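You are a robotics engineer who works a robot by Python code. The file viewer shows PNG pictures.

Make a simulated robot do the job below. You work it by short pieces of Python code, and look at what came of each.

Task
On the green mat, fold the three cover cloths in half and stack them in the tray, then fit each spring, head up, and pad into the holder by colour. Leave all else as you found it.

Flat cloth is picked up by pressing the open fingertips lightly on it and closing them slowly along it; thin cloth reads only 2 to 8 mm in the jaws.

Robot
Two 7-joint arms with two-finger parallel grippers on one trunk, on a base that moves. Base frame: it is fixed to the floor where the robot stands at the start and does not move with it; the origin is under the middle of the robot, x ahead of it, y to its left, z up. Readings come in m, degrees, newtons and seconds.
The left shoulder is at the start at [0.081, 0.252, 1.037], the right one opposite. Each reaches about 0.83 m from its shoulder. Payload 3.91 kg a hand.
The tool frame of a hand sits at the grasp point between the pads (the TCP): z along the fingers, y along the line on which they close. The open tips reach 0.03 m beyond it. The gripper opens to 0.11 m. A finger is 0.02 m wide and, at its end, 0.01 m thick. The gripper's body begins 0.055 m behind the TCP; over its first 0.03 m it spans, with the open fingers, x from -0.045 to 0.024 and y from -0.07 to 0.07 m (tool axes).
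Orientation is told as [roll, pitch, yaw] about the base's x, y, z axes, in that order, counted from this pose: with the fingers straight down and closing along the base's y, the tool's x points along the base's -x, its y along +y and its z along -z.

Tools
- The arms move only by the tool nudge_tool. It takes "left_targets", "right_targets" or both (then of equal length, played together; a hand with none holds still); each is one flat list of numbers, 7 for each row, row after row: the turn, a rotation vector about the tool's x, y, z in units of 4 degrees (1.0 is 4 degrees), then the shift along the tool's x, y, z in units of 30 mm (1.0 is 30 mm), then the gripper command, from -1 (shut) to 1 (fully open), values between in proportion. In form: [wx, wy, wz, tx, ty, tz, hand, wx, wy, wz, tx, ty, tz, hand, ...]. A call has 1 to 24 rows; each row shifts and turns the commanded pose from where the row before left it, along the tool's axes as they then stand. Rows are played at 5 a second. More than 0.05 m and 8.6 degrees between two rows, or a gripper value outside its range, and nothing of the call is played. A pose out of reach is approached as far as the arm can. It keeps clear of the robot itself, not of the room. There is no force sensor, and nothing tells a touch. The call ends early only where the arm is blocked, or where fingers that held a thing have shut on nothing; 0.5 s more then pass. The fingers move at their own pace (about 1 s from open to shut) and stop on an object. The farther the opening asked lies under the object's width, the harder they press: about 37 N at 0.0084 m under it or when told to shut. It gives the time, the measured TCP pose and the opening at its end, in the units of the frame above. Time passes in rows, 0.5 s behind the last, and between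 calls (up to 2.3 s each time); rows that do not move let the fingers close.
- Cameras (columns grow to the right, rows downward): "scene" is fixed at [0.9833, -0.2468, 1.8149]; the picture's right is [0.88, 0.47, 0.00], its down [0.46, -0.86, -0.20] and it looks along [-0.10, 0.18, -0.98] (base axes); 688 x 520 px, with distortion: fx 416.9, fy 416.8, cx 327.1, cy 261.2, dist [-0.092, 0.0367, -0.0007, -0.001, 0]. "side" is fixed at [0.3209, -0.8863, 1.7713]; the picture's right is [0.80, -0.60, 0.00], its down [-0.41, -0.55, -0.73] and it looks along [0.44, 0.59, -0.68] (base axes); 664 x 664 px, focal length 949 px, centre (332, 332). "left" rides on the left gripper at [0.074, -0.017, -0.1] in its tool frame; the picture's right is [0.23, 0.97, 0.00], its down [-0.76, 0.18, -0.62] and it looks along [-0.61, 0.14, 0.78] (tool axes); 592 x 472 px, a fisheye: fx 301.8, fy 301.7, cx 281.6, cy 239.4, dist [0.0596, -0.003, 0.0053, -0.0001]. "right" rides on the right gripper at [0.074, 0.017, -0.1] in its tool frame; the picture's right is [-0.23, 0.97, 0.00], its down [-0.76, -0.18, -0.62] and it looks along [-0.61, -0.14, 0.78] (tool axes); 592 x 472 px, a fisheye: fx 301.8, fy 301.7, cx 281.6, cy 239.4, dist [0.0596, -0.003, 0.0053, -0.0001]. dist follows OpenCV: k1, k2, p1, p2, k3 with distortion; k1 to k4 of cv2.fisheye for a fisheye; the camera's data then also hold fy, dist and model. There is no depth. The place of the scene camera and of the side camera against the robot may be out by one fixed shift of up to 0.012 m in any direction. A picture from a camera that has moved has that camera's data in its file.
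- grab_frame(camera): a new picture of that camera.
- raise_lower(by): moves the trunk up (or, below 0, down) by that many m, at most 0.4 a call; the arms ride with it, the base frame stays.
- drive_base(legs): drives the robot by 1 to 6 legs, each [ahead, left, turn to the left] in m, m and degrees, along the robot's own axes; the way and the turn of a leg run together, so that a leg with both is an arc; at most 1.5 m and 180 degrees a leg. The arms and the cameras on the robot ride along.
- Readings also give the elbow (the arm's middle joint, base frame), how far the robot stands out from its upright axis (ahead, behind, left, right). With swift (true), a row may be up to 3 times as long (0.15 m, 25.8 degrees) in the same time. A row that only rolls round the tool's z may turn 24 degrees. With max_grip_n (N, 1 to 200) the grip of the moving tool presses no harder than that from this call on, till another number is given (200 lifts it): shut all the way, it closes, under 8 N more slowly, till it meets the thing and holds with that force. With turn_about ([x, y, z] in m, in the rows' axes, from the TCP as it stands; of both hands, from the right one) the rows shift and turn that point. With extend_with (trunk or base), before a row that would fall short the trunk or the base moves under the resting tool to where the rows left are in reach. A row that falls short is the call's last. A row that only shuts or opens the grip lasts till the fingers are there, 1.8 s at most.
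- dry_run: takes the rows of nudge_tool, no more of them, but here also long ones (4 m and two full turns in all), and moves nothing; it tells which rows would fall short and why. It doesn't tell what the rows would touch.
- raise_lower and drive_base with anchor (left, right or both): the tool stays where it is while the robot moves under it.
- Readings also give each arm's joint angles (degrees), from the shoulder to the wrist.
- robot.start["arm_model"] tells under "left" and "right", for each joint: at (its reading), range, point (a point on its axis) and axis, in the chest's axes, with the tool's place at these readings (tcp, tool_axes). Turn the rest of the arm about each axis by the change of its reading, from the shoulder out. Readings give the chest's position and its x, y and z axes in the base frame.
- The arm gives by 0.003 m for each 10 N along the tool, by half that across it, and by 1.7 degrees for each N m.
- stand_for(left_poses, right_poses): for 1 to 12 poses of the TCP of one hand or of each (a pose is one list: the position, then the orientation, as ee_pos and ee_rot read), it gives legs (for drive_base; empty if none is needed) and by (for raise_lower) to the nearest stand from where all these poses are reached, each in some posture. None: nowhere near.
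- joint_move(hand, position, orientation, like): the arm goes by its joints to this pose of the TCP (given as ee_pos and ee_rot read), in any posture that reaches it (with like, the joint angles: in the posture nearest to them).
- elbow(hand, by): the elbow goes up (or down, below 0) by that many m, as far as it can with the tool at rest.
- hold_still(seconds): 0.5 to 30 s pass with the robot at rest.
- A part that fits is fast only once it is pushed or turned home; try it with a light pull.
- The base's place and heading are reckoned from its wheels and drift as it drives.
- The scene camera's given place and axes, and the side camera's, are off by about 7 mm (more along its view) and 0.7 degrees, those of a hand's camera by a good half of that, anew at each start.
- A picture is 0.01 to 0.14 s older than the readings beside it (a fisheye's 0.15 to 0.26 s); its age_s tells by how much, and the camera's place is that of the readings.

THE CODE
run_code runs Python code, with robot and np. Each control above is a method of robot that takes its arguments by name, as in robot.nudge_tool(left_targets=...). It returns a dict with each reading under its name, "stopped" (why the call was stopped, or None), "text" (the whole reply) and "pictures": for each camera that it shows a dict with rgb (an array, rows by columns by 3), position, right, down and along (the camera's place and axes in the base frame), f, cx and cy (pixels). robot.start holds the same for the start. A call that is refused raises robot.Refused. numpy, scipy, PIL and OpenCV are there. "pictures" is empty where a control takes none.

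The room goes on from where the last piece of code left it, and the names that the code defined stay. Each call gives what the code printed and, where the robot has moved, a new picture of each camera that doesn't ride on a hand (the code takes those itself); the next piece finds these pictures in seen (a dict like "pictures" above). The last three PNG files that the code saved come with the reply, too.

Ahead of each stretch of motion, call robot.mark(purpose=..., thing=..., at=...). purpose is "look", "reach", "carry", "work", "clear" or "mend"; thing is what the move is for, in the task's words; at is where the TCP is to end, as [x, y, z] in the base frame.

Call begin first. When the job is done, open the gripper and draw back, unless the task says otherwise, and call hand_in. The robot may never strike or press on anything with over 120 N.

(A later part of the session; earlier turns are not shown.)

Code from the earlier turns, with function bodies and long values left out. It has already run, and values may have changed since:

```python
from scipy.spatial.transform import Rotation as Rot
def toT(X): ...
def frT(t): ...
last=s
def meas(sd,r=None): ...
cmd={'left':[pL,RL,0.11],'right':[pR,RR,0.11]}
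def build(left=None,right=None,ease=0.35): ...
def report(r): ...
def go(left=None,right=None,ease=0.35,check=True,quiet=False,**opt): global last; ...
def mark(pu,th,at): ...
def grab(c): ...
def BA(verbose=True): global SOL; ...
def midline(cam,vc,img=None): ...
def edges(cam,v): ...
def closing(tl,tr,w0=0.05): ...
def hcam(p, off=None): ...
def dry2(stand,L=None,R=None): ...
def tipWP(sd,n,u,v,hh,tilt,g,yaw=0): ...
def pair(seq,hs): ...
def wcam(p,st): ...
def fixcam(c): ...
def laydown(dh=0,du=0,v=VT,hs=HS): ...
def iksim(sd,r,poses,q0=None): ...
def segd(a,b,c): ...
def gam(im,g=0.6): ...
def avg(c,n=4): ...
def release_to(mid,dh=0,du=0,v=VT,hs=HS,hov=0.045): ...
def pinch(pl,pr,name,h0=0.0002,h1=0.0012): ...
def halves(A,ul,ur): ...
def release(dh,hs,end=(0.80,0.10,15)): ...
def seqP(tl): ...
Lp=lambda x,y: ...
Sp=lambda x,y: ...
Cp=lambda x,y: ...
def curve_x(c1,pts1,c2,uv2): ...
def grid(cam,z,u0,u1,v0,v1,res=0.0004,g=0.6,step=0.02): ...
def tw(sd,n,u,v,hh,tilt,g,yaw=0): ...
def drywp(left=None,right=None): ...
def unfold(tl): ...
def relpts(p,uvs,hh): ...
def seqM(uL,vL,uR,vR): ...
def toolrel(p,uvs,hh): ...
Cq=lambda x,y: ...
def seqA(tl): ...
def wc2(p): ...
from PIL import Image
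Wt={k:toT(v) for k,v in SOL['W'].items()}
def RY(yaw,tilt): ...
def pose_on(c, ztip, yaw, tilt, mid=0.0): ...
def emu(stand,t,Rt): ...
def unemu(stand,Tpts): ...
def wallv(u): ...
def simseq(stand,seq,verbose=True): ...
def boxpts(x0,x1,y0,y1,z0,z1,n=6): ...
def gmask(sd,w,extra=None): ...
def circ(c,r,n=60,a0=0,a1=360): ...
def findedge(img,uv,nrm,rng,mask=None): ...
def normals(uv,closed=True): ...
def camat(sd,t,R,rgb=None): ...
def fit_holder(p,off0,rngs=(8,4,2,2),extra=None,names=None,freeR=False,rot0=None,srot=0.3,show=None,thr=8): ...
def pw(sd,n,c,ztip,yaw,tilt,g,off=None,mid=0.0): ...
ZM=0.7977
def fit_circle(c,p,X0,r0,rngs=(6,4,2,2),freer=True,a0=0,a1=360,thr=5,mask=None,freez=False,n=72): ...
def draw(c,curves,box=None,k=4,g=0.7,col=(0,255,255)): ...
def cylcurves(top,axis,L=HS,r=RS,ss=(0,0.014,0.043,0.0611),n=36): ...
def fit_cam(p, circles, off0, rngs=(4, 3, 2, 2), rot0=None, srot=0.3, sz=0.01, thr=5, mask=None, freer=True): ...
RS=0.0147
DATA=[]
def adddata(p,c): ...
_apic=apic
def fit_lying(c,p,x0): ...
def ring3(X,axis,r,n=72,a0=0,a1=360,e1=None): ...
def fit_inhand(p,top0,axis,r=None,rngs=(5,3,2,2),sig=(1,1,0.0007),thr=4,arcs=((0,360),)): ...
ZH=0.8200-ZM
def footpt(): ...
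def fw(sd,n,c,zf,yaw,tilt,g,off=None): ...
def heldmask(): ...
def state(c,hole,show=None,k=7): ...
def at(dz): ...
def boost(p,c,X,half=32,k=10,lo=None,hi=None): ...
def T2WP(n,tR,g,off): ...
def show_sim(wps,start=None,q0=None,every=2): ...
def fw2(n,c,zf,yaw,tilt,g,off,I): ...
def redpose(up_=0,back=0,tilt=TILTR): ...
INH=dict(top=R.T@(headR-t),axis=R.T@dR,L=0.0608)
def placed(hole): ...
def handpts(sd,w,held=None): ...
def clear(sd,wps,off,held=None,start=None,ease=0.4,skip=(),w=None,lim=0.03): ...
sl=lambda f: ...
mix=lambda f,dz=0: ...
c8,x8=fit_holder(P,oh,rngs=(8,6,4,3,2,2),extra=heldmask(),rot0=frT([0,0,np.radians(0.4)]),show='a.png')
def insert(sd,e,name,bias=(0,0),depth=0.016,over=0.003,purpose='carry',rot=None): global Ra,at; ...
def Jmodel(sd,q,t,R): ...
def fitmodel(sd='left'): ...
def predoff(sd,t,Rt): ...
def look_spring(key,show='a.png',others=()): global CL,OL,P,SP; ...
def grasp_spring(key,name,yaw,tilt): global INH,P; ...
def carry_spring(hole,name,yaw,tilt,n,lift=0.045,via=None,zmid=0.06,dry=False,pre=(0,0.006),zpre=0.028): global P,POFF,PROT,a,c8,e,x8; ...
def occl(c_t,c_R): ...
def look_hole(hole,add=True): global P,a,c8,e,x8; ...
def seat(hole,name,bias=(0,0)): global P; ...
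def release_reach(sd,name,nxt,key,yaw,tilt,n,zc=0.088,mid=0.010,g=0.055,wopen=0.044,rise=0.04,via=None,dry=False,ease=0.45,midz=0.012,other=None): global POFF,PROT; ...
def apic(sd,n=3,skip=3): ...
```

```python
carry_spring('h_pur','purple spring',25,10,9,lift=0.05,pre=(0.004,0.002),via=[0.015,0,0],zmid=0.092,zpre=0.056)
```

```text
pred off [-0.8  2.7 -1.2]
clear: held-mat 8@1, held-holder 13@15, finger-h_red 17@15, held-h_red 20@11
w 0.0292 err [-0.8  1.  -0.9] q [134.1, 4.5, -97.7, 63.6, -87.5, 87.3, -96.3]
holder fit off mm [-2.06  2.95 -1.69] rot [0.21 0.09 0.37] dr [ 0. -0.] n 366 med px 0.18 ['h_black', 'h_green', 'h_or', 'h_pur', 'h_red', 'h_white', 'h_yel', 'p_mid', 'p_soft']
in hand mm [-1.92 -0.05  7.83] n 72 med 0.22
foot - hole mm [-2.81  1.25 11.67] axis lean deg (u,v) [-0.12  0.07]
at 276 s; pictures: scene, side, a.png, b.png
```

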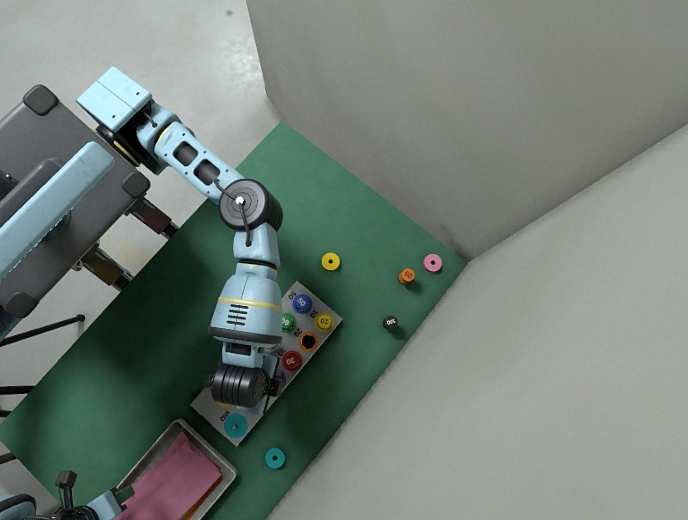

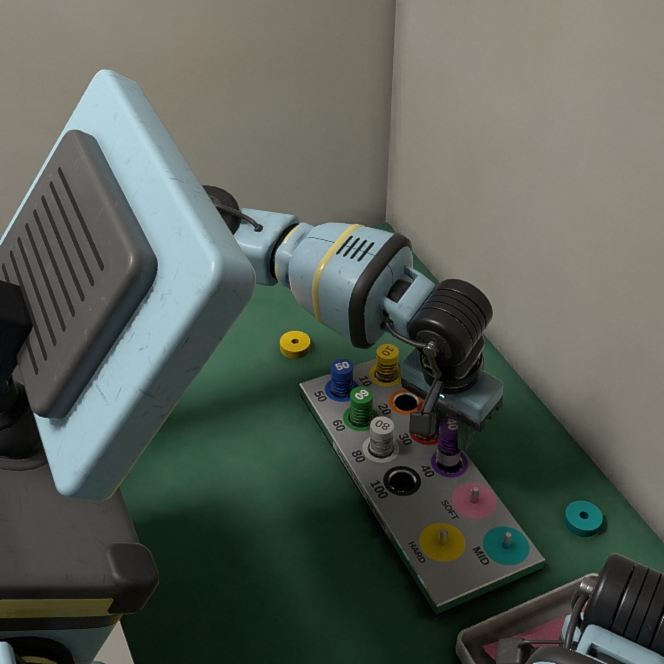

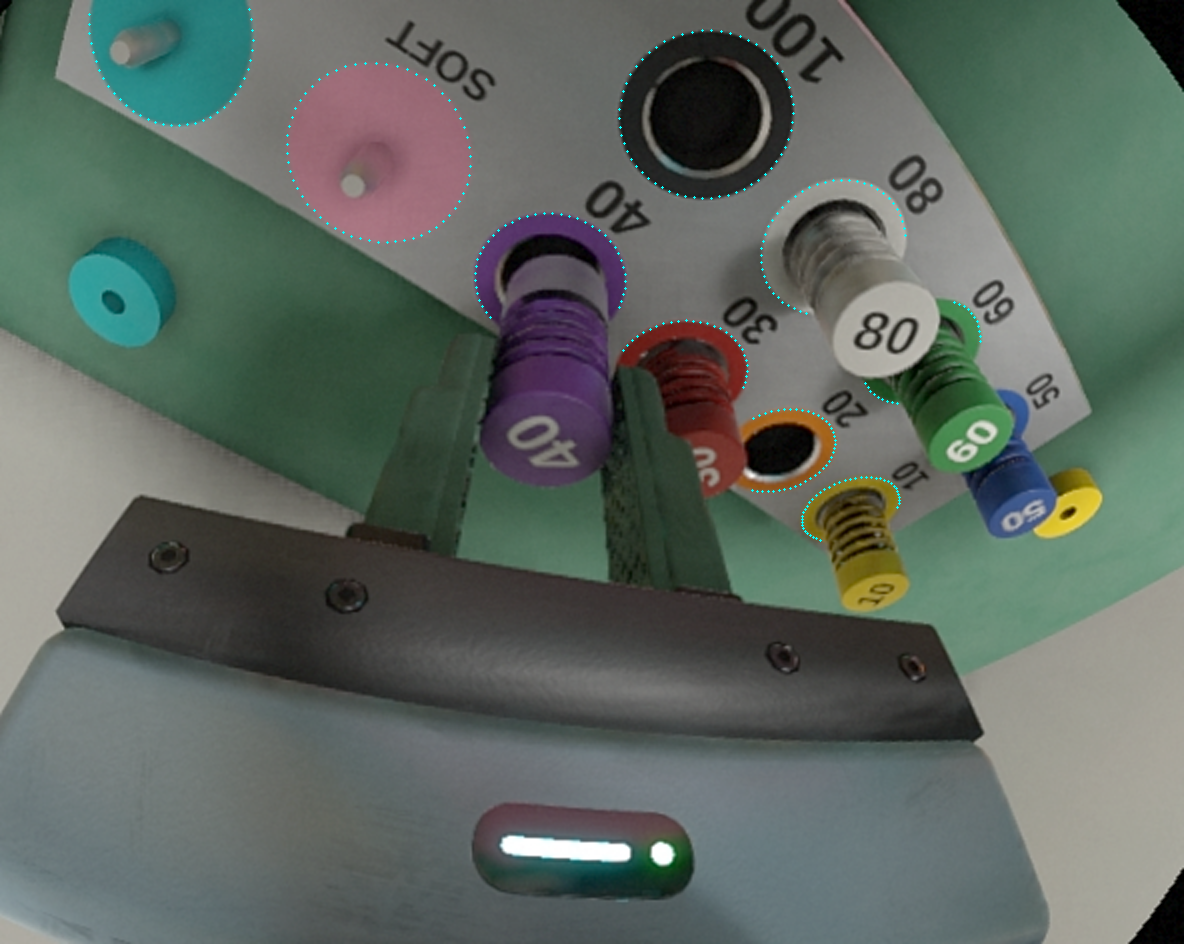

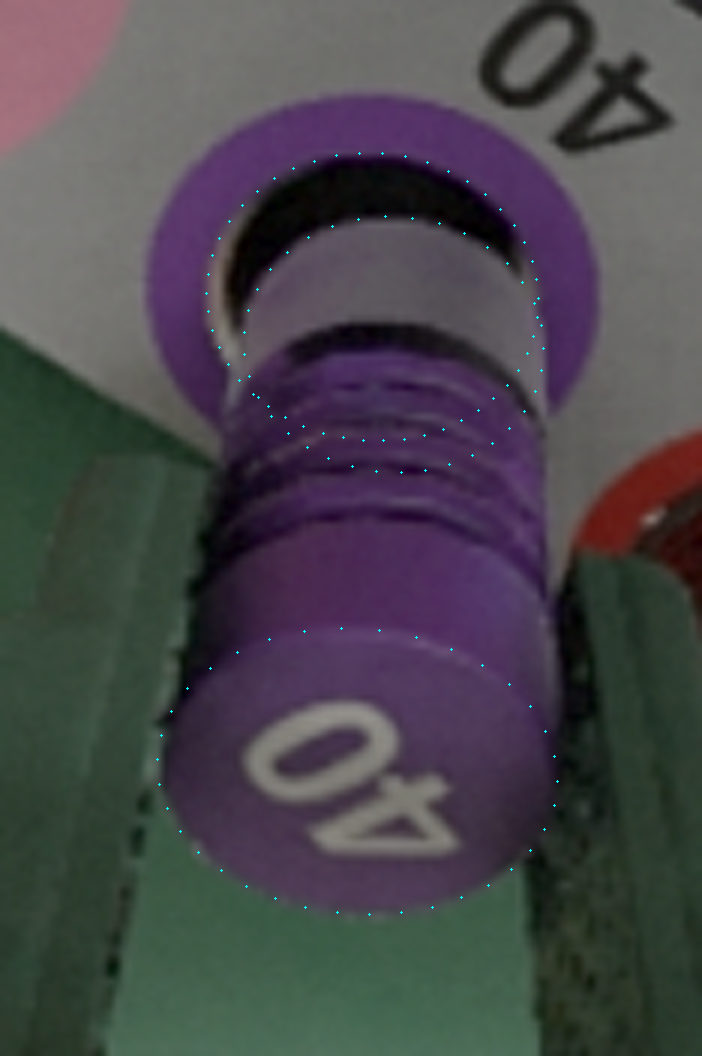

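```python
seat('h_pur','purple spring',bias=(-0.0001,0))
L=release_reach('left','purple spring','black spring','s_black',12,20,10,dry=True,midz=0.008,wopen=0.042)
Lx=[pw('left',4,Wt['s_black'],0.049,12,20,0.05,POFF,0.01)]
clear('left',Lx,POFF,start=list(L[-1][1:]),lim=0.06); print(drywp(left=L+Lx))
```

```text
stopped None depth by readings mm 15.8 err mm [-1.   0.2  3.2] w 0.0292
holder fit off mm [-1.87  3.07 -1.94] rot [0.29 0.17 0.33] dr [ 0. -0.] n 339 med px 0.22 ['h_black', 'h_blue', 'h_green', 'h_or', 'h_pur', 'h_red', 'h_white', 'h_yel', 'p_mid', 'p_soft']
in hand mm [-1.9   0.04  7.69] n 70 med 0.33
foot - hole mm [ -0.17  -0.38 -16.25] axis lean deg (u,v) [-0.11  0.04]
top above holder 0.0442
pred off [-4.   2.8 -2.1]
clear: finger-h_pur 5@1, finger-h_red 7@1, finger-s_black 17@12
q [ 132.   26.  -99.   51.  -93.   75. -142.] elb [0.72  0.191 1.076]
OK
clear: finger-s_black 10@4, body-far 30@1, finger-mat 36@4, finger-far 42@1, cam-h_yel 57@4, finger-s_or 58@3, body-s_black 59@4, wrist-far 60@1
OK
at 277 s; pictures: scene, side, c.png
```

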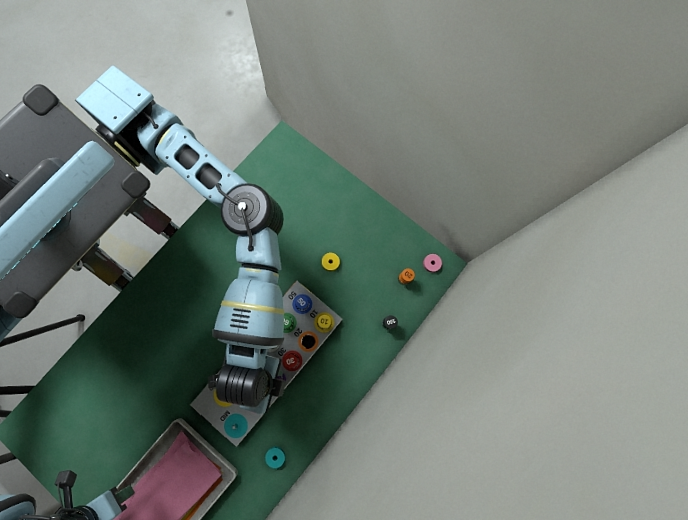

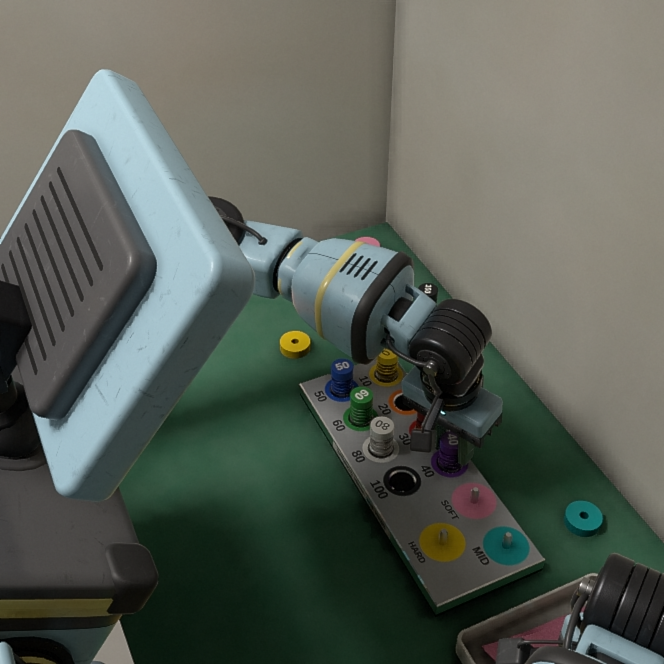

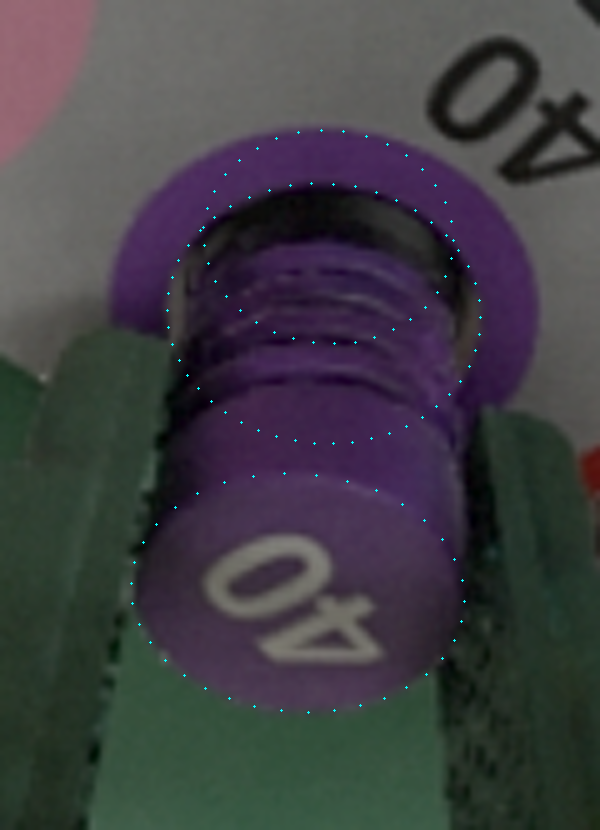

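```python
r=release_reach('left','purple spring','black spring','s_black',12,20,10,midz=0.008,wopen=0.041)
look_spring('s_black')
```

```text
pred off [-4.   2.8 -2.1]
clear: finger-h_pur 4@1, finger-h_red 7@1, finger-s_black 17@12
err [-1.5  0.3 -0.5] q [132.8, 26.8, -99.2, 52.5, -93.1, 75.0, -141.2] None
s_black shift mm [ 1.1 -0.5  0. ] med 0.33 n 68 | free z [ 1.  -0.5  0.2] 0.34
at 281 s; pictures: scene, side, a.png
```

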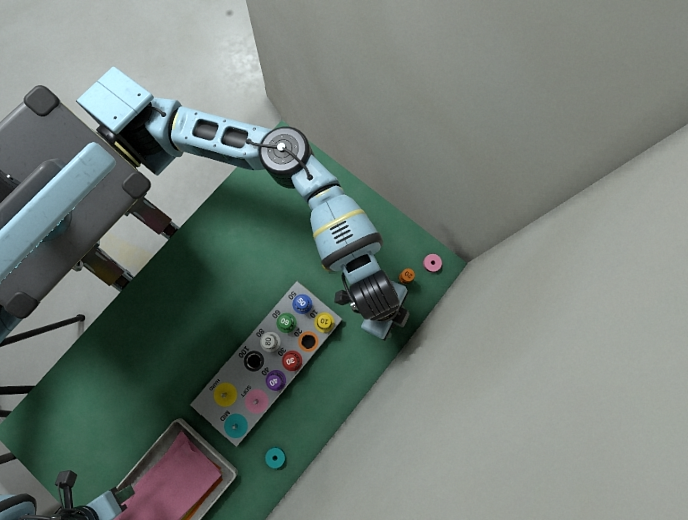

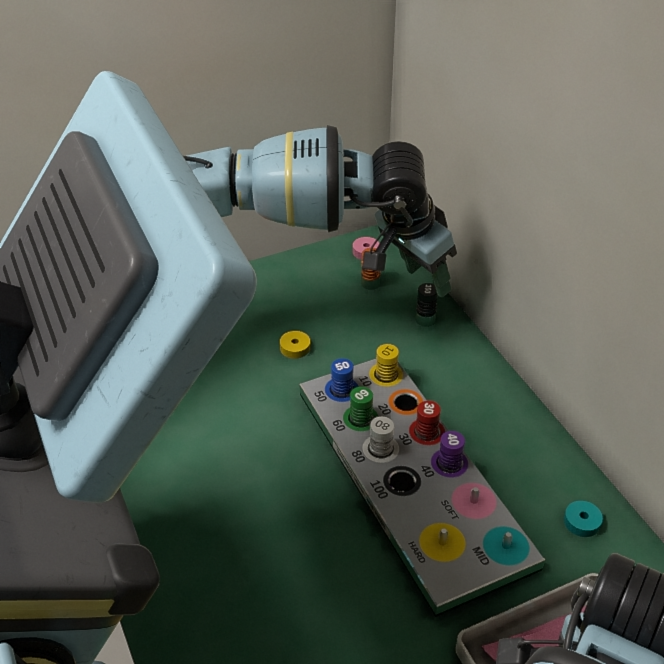

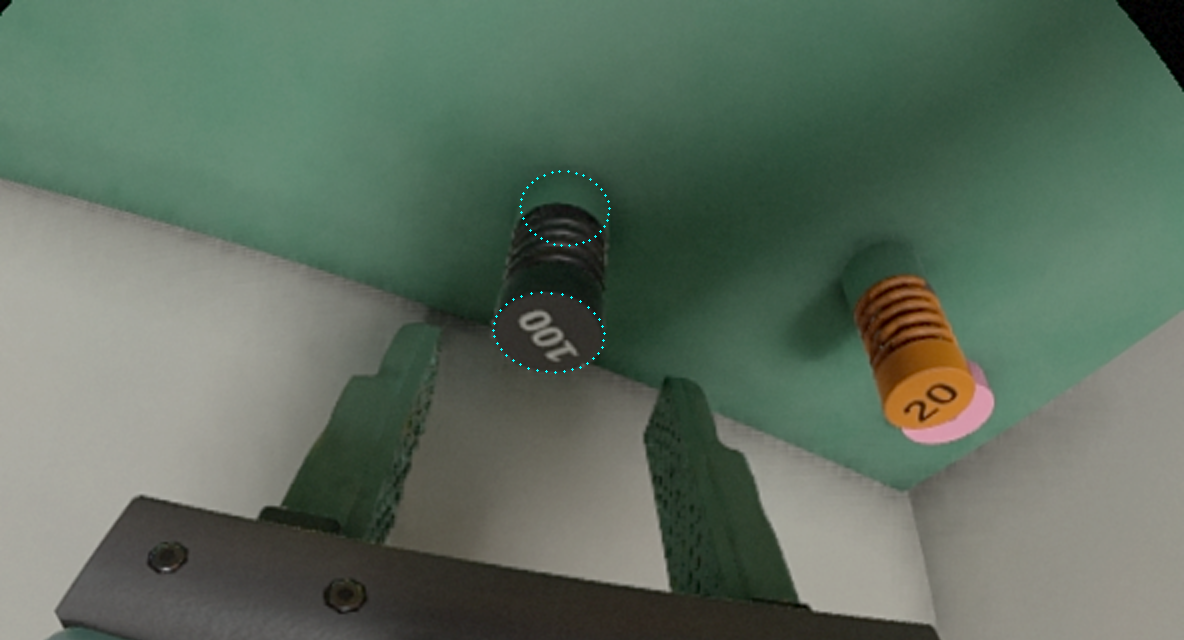

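```python
grasp_spring('s_black','black spring',12,20)
carry_spring('h_black','black spring',35,20,11,lift=0.055,pre=(0.003,0.003),zmid=0.098,zpre=0.062,dry=True)
```

```text
grip 0.0292 None
in hand mm [-6.95  0.21 11.31] n 69 med 0.23
expected [-5.2  0.2  8.8] axis [0.341 0.    0.94 ]
pred off [-0.9  2.5 -1.3]
clear: held-mat 7@1, held-holder 13@17, finger-h_white 22@17
OK
at 283 s; pictures: scene, side
```

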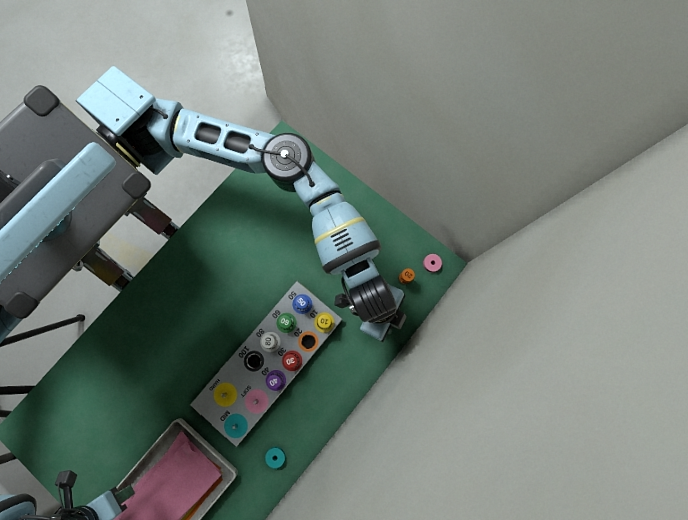

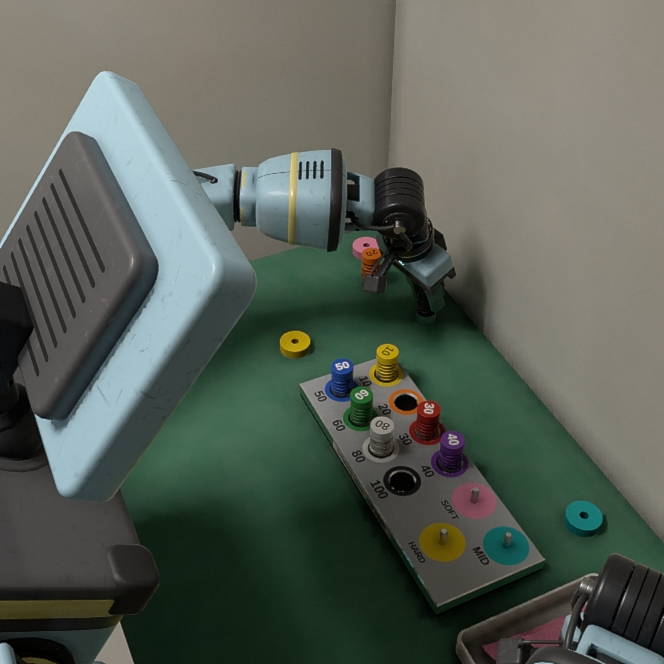

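```python
INH['top']=np.array([-0.0054,0.0,0.0091]); keep=INH['top'].copy()
carry_spring('h_black','black spring',35,20,11,lift=0.055,pre=(0.003,0.003),zmid=0.098,zpre=0.062)
INH['top']=keep.copy(); e,a=state(c8,'h_black','b.png',k=7)
```

```text
pred off [-0.9  2.5 -1.3]
clear: held-mat 9@1, held-holder 13@17, finger-h_white 19@17
w 0.0292 err [-1.2  0.1 -1.1] q [138.5, 7.3, -101.3, 86.9, -93.1, 89.7, -66.5]
holder fit off mm [-1.37  2.29 -2.08] rot [0.19 0.05 0.37] dr [ 0.   -0.07] n 281 med px 0.14 ['h_black', 'h_blue', 'h_green', 'h_pur', 'h_white', 'p_hard', 'p_mid', 'p_soft']
in hand mm [-5.69  0.22  9.17] n 71 med 0.34
foot - hole mm [-2.22  0.3  11.57] axis lean deg (u,v) [-0.04  0.25]
foot - hole mm [-2.28  0.12 11.56] axis lean deg (u,v) [-0.04  0.25]
at 287 s; pictures: scene, side, a.png, b.png
```

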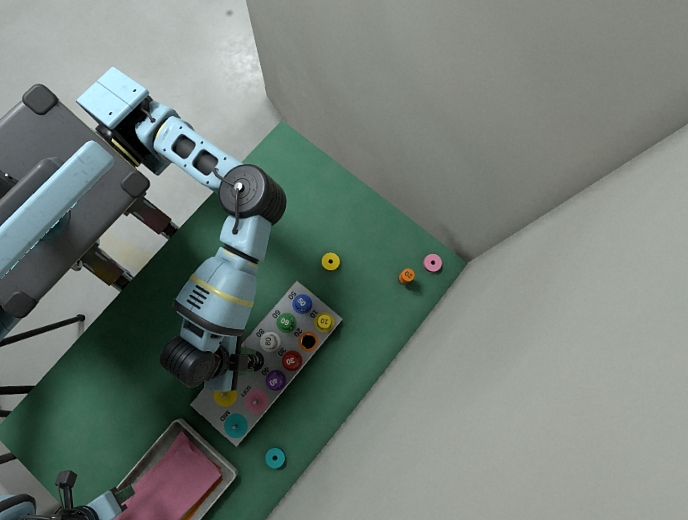

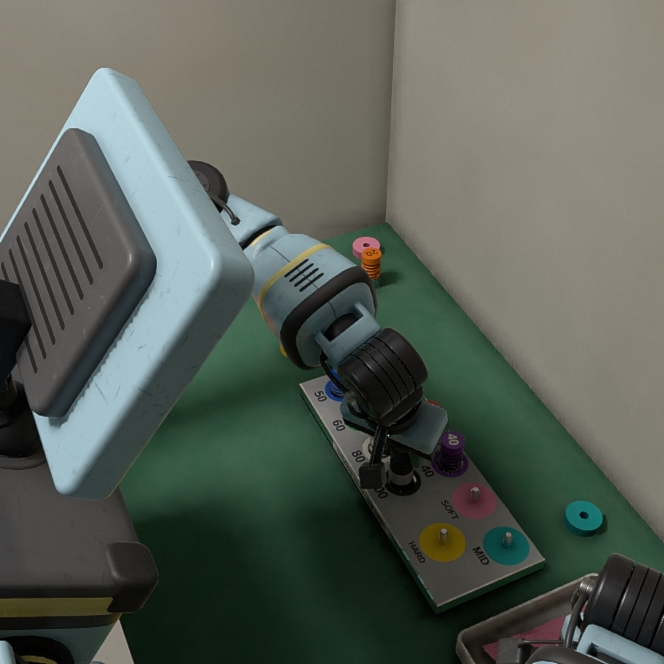

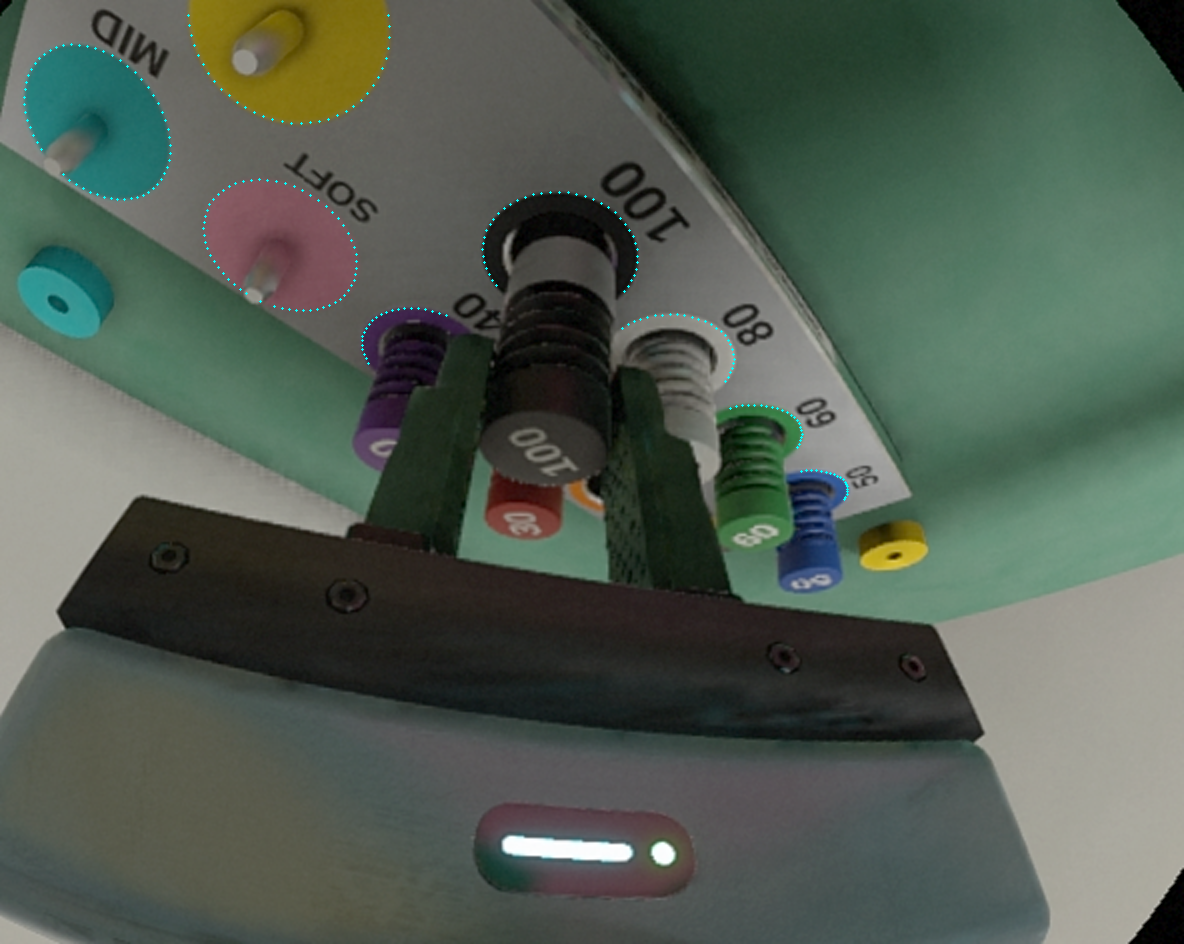

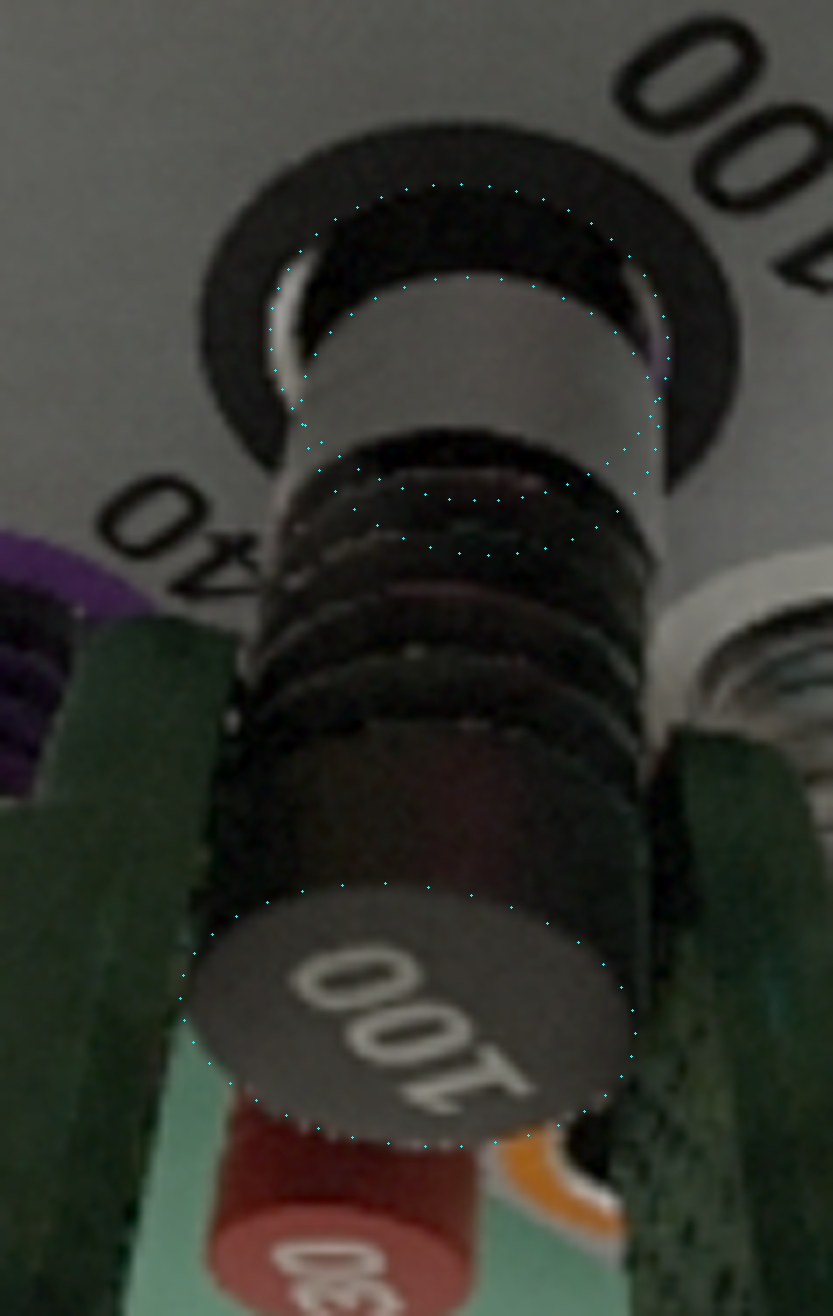

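```python
seat('h_black','black spring',bias=(0.0001,0.0002))
L=release_reach('left','black spring','orange spring','s_or',25,15,13,dry=True,midz=0.01,wopen=0.042,rise=0.042)
Lx=[pw('left',4,Wt['s_or'],0.049,25,15,0.05,POFF,0.01)]
clear('left',Lx,POFF,start=list(L[-1][1:]),lim=0.06); print(drywp(left=L+Lx))
```

```text
stopped None depth by readings mm 16.7 err mm [-1.   0.1  2.3] w 0.0292
holder fit off mm [-1.44  2.18 -2.07] rot [0.27 0.09 0.32] dr [ 0.   -0.08] n 235 med px 0.15 ['h_black', 'h_blue', 'h_green', 'h_pur', 'h_white', 'p_hard', 'p_mid', 'p_soft']
in hand mm [-5.71  0.1   9.17] n 69 med 0.38
foot - hole mm [  0.22   0.22 -16.82] axis lean deg (u,v) [-0.03  0.28]
top above holder 0.0438
pred off [-4.4  2.4 -2.5]
clear: finger-h_black 6@1, finger-h_white 12@1, finger-s_or 18@16
q [ 134.   37. -101.   52.  -90.   80. -139.] elb [0.692 0.245 1.081]
OK
clear: finger-s_or 10@4, finger-mat 37@4, finger-d_pink 41@4, body-far 44@1, body-s_or 60@4
OK
at 289 s; pictures: scene, side, c.png
```

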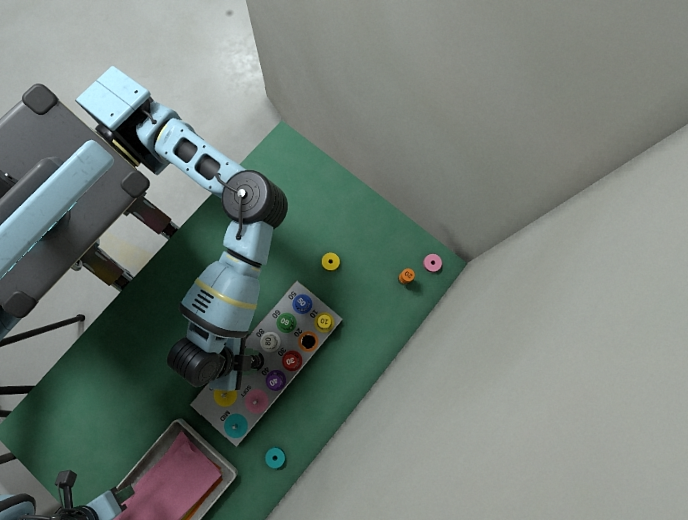

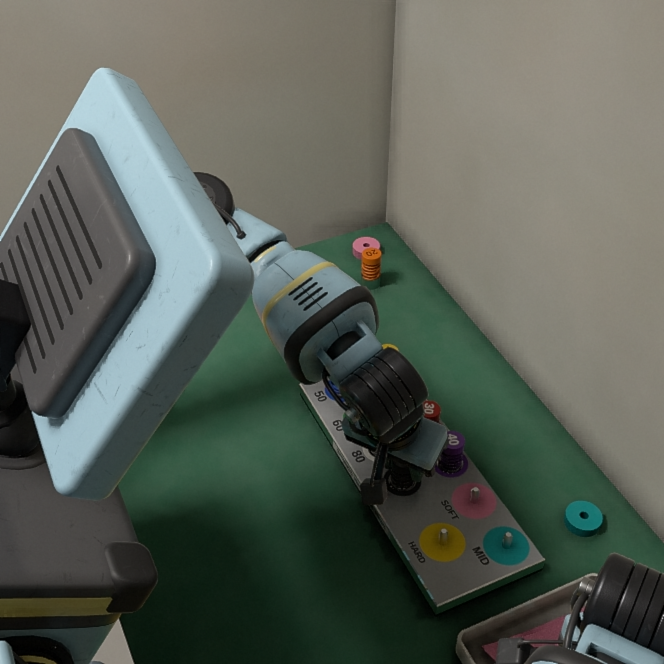

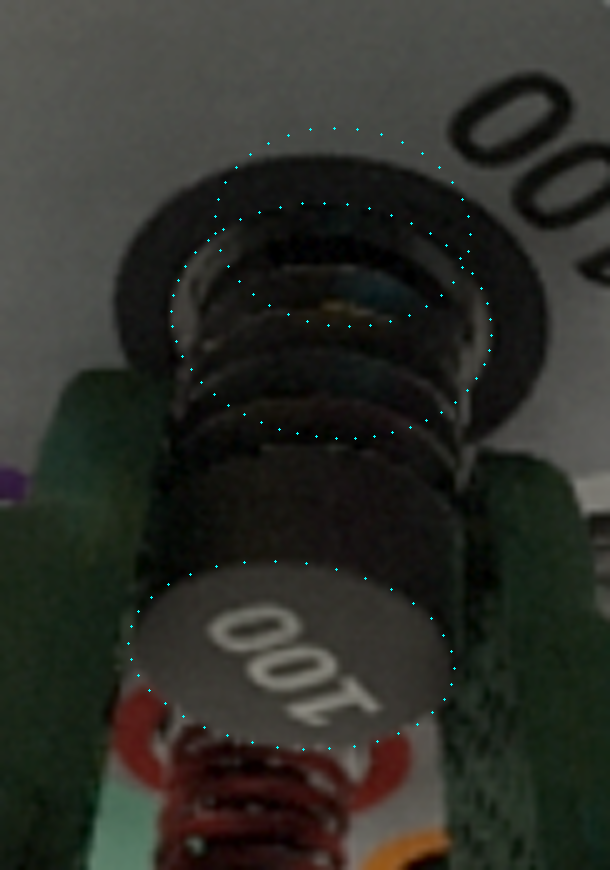

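```python
r=release_reach('left','black spring','orange spring','s_or',25,15,13,midz=0.012,wopen=0.042,rise=0.044)
look_spring('s_or')
```

```text
pred off [-4.4  2.4 -2.5]
clear: finger-h_black 6@1, finger-h_white 12@1, finger-s_or 18@16
err [-1.8 -0.  -0.9] q [133.7, 37.1, -101.0, 53.3, -90.5, 79.6, -138.6] None
s_or shift mm [ 2.2  4.  -0. ] med 0.27 n 69 | free z [ 2.7  4.3 -0.6] 0.29
at 293 s; pictures: scene, side, a.png
```

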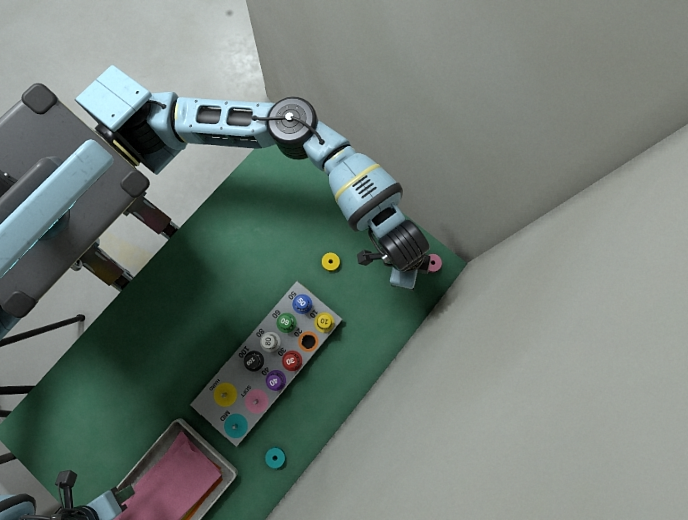

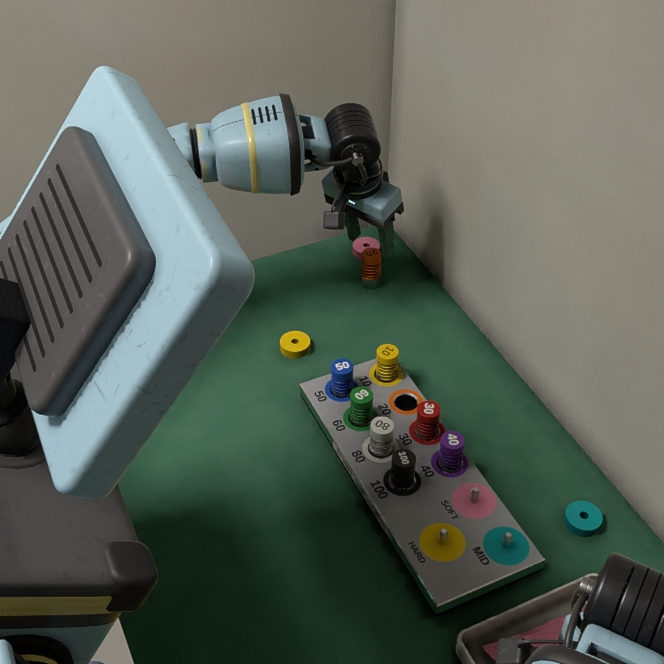

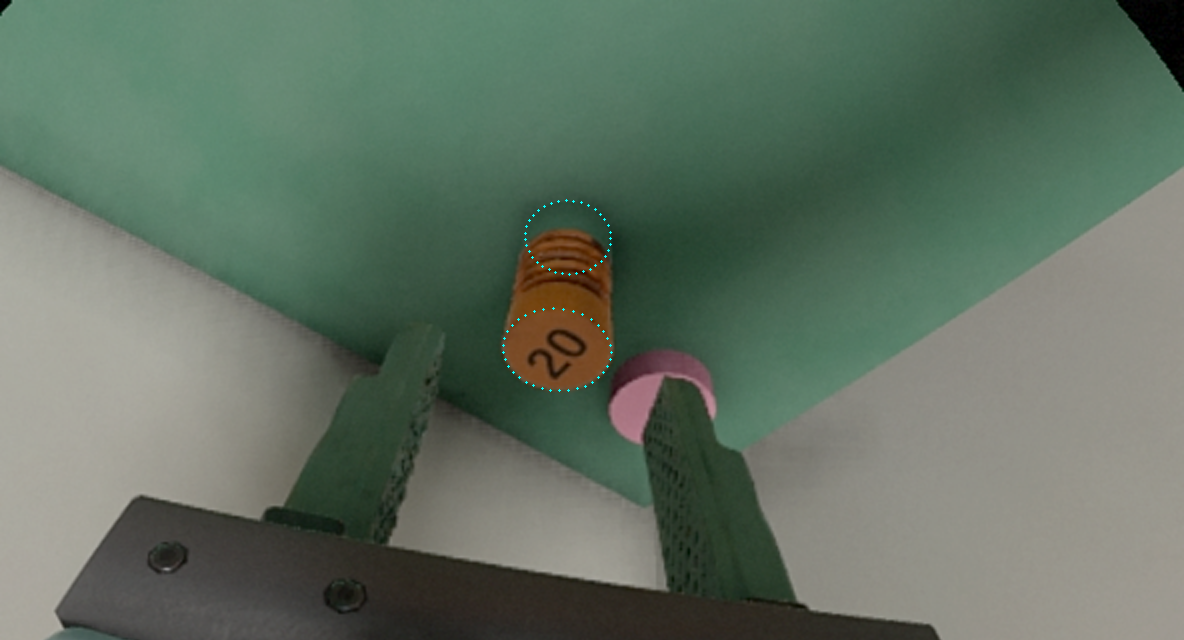

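```python
look_spring('s_or')
grasp_spring('s_or','orange spring',25,15)
carry_spring('h_or','orange spring',45,15,10,lift=0.05,pre=(0.004,0.001),via=[0.015,0,0],zmid=0.094,zpre=0.058,dry=True)
```

```text
s_or shift mm [ 2.2  4.  -0. ] med 0.31 n 70 | free z [ 2.8  4.4 -0.7] 0.32
grip 0.0292 None
in hand mm [-2.76  0.12 10.68] n 69 med 0.31
expected [-4.   0.2  8.8] axis [0.259 0.    0.966]
pred off [-1.9  2.9 -1.8]
clear: held-mat 6@1, held-holder 13@16, held-h_yel 21@11, finger-h_yel 22@16, finger-h_red 23@16
OK
at 295 s; pictures: scene, side, a.png
```

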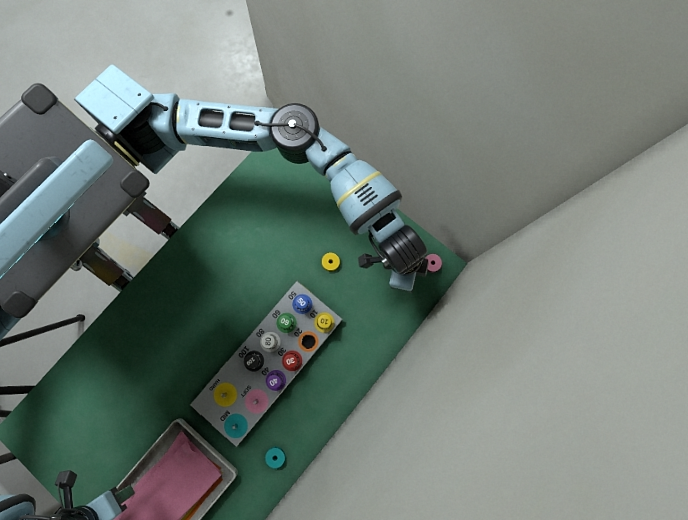

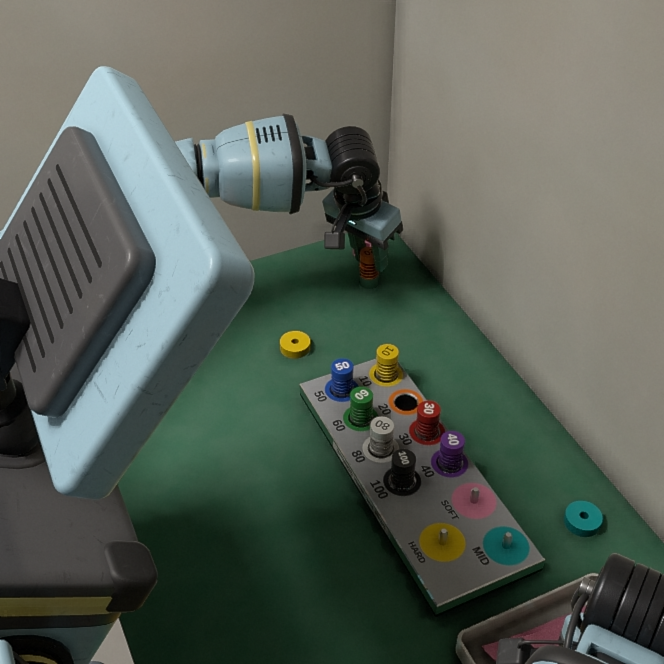

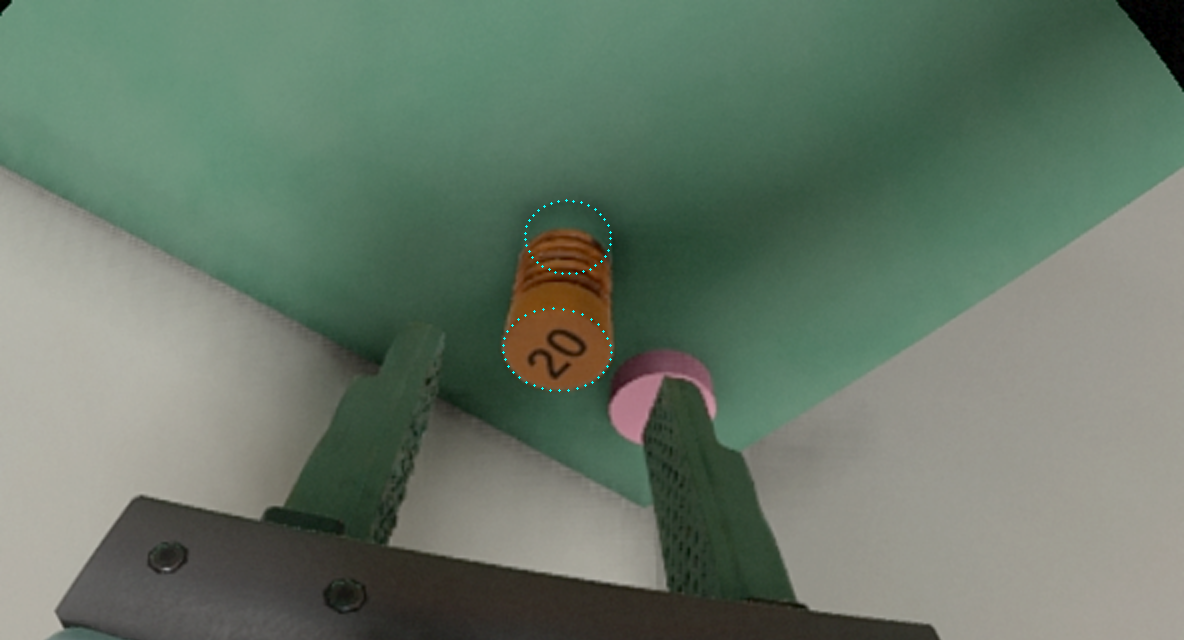

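```python
for i in range(3):
    rr=robot.grab_frame(camera='left'); print({k:v for k,v in rr.items() if k in('time',)},rr['pictures']['left'].get('age_s'),toT(rr['pictures']['left']['position']).round(4), rr['text'][:200].replace('\n',' | '))
P=apic('left'); xh,hc=fit_inhand(P,INH['top'],INH['axis'],sig=(0.002,0.001,0.001),rngs=(3,2,2))
Image.fromarray(draw(hc,cylcurves(xh,INH['axis'],r=RS,ss=(0,0.0605)),k=6)).save('a.png'); print(last['time'])
```

```text
{} 0.187 [0.9601 0.1622 0.946 ] taken
{} 0.187 [0.9601 0.1622 0.946 ] taken
{} 0.187 [0.9601 0.1622 0.946 ] taken
in hand mm [-2.650e+00  1.000e-02  1.056e+01] n 71 med 0.32
294.6
at 295 s; pictures: a.png
```

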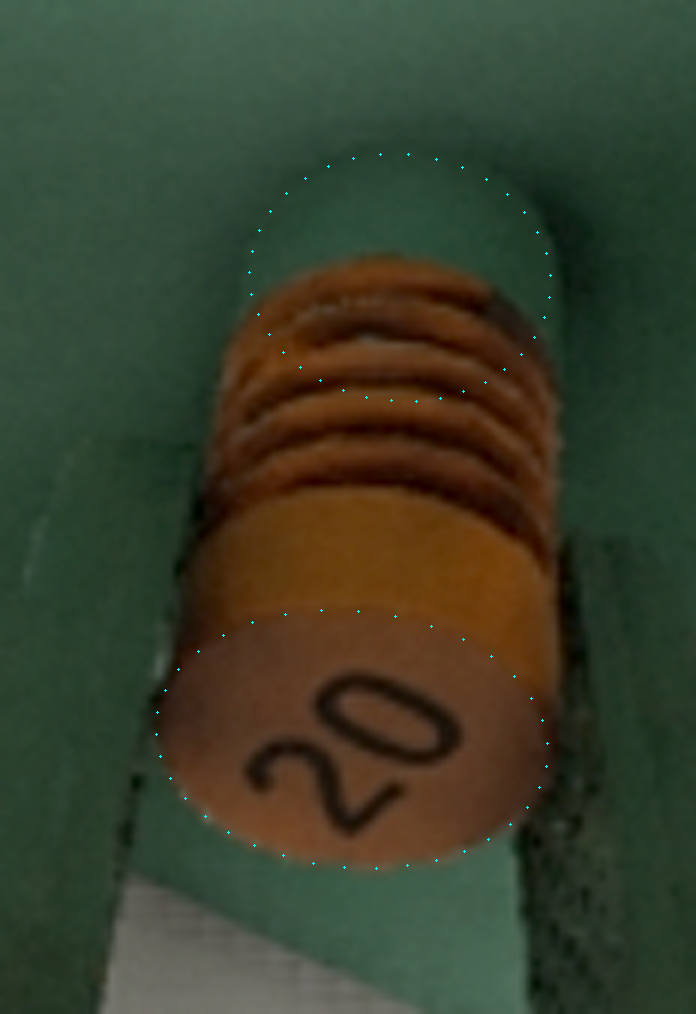

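```python
def carry_spring(hole,name,yaw,tilt,n,lift=0.045,via=None,zmid=0.06,dry=False,pre=(0,0.006),zpre=0.028):
    global P,POFF,PROT,c8,x8,e,a
    p0,Rc,_=cmd['left']; c=Wt[hole]; R=RY(yaw,tilt); POFF,PROT=predoff('left',np.array([c[0],c[1],ZM+ZH+0.014])-R@footpt(),R); print('pred off',(POFF*1000).round(1))
    tr=POFF+np.array([-0.0015,0.0004,-0.0008])
    end=fw('left',2,c,ZH+0.013,yaw,tilt,0.0,tr); pr=fw('left',1,c+[pre[0],pre[1],0],ZH+zpre,yaw,tilt,0.0,tr)
    rv=Rot.from_matrix(end[2]@Rc.T).as_rotvec(); sl=lambda f:Rot.from_rotvec(rv*f).as_matrix()@Rc
    a_=p0+[0,0,lift]; m=(a_+pr[1])/2+(0 if via is None else frT(via)); m[2]=p0[2]+zmid; n1=n//2
    L=[(3,a_,Rc,0.0),(n1,m,sl(0.5),0.0),(n-n1,pr[1],pr[2],0.0),(3,end[1]+[0,0,0.001],end[2],0.0),(1,)+end[1:]]
    clear('left',L,POFF,INH,lim=0.025); build(left=L,ease=0.4)
    if dry: print(drywp(left=L)); return
    mark('carry',name,end[1]); r=go(left=L,ease=0.4,quiet=True); print('w',r['left_grip_width'],'err',(toT(meas('left')[0]-cmd['left'][0])*1000).round(1),'q',r['left_joint angles'])
    look_hole(hole)
def apic(sd,n=4,skip=0):
    p=_apic(sd,n); p['q']=last[sd+'_joint angles']; return p
carry_spring('h_or','orange spring',45,15,10,lift=0.05,pre=(0.004,0.001),via=[0.015,0,0],zmid=0.094,zpre=0.058)
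```

```text
pred off [-1.9  2.9 -1.8]
clear: held-mat 6@1, held-holder 14@17, held-h_yel 21@11, finger-h_yel 22@17, finger-h_red 24@17
w 0.0292 err [-0.4  0.5 -0.9] q [137.7, 18.6, -103.0, 76.4, -89.7, 88.0, -78.3]
holder fit off mm [-2.96  2.23  0.35] rot [0.09 0.19 0.22] dr [0. 0.] n 174 med px 0.16 ['h_blue', 'h_green', 'h_or', 'h_pur', 'h_red', 'h_yel']
in hand mm [-2.29  0.18 10.49] n 71 med 0.21
foot - hole mm [-0.97 -0.7  15.15] axis lean deg (u,v) [-0.32  0.01]
at 298 s; pictures: scene, side, a.png, b.png
```

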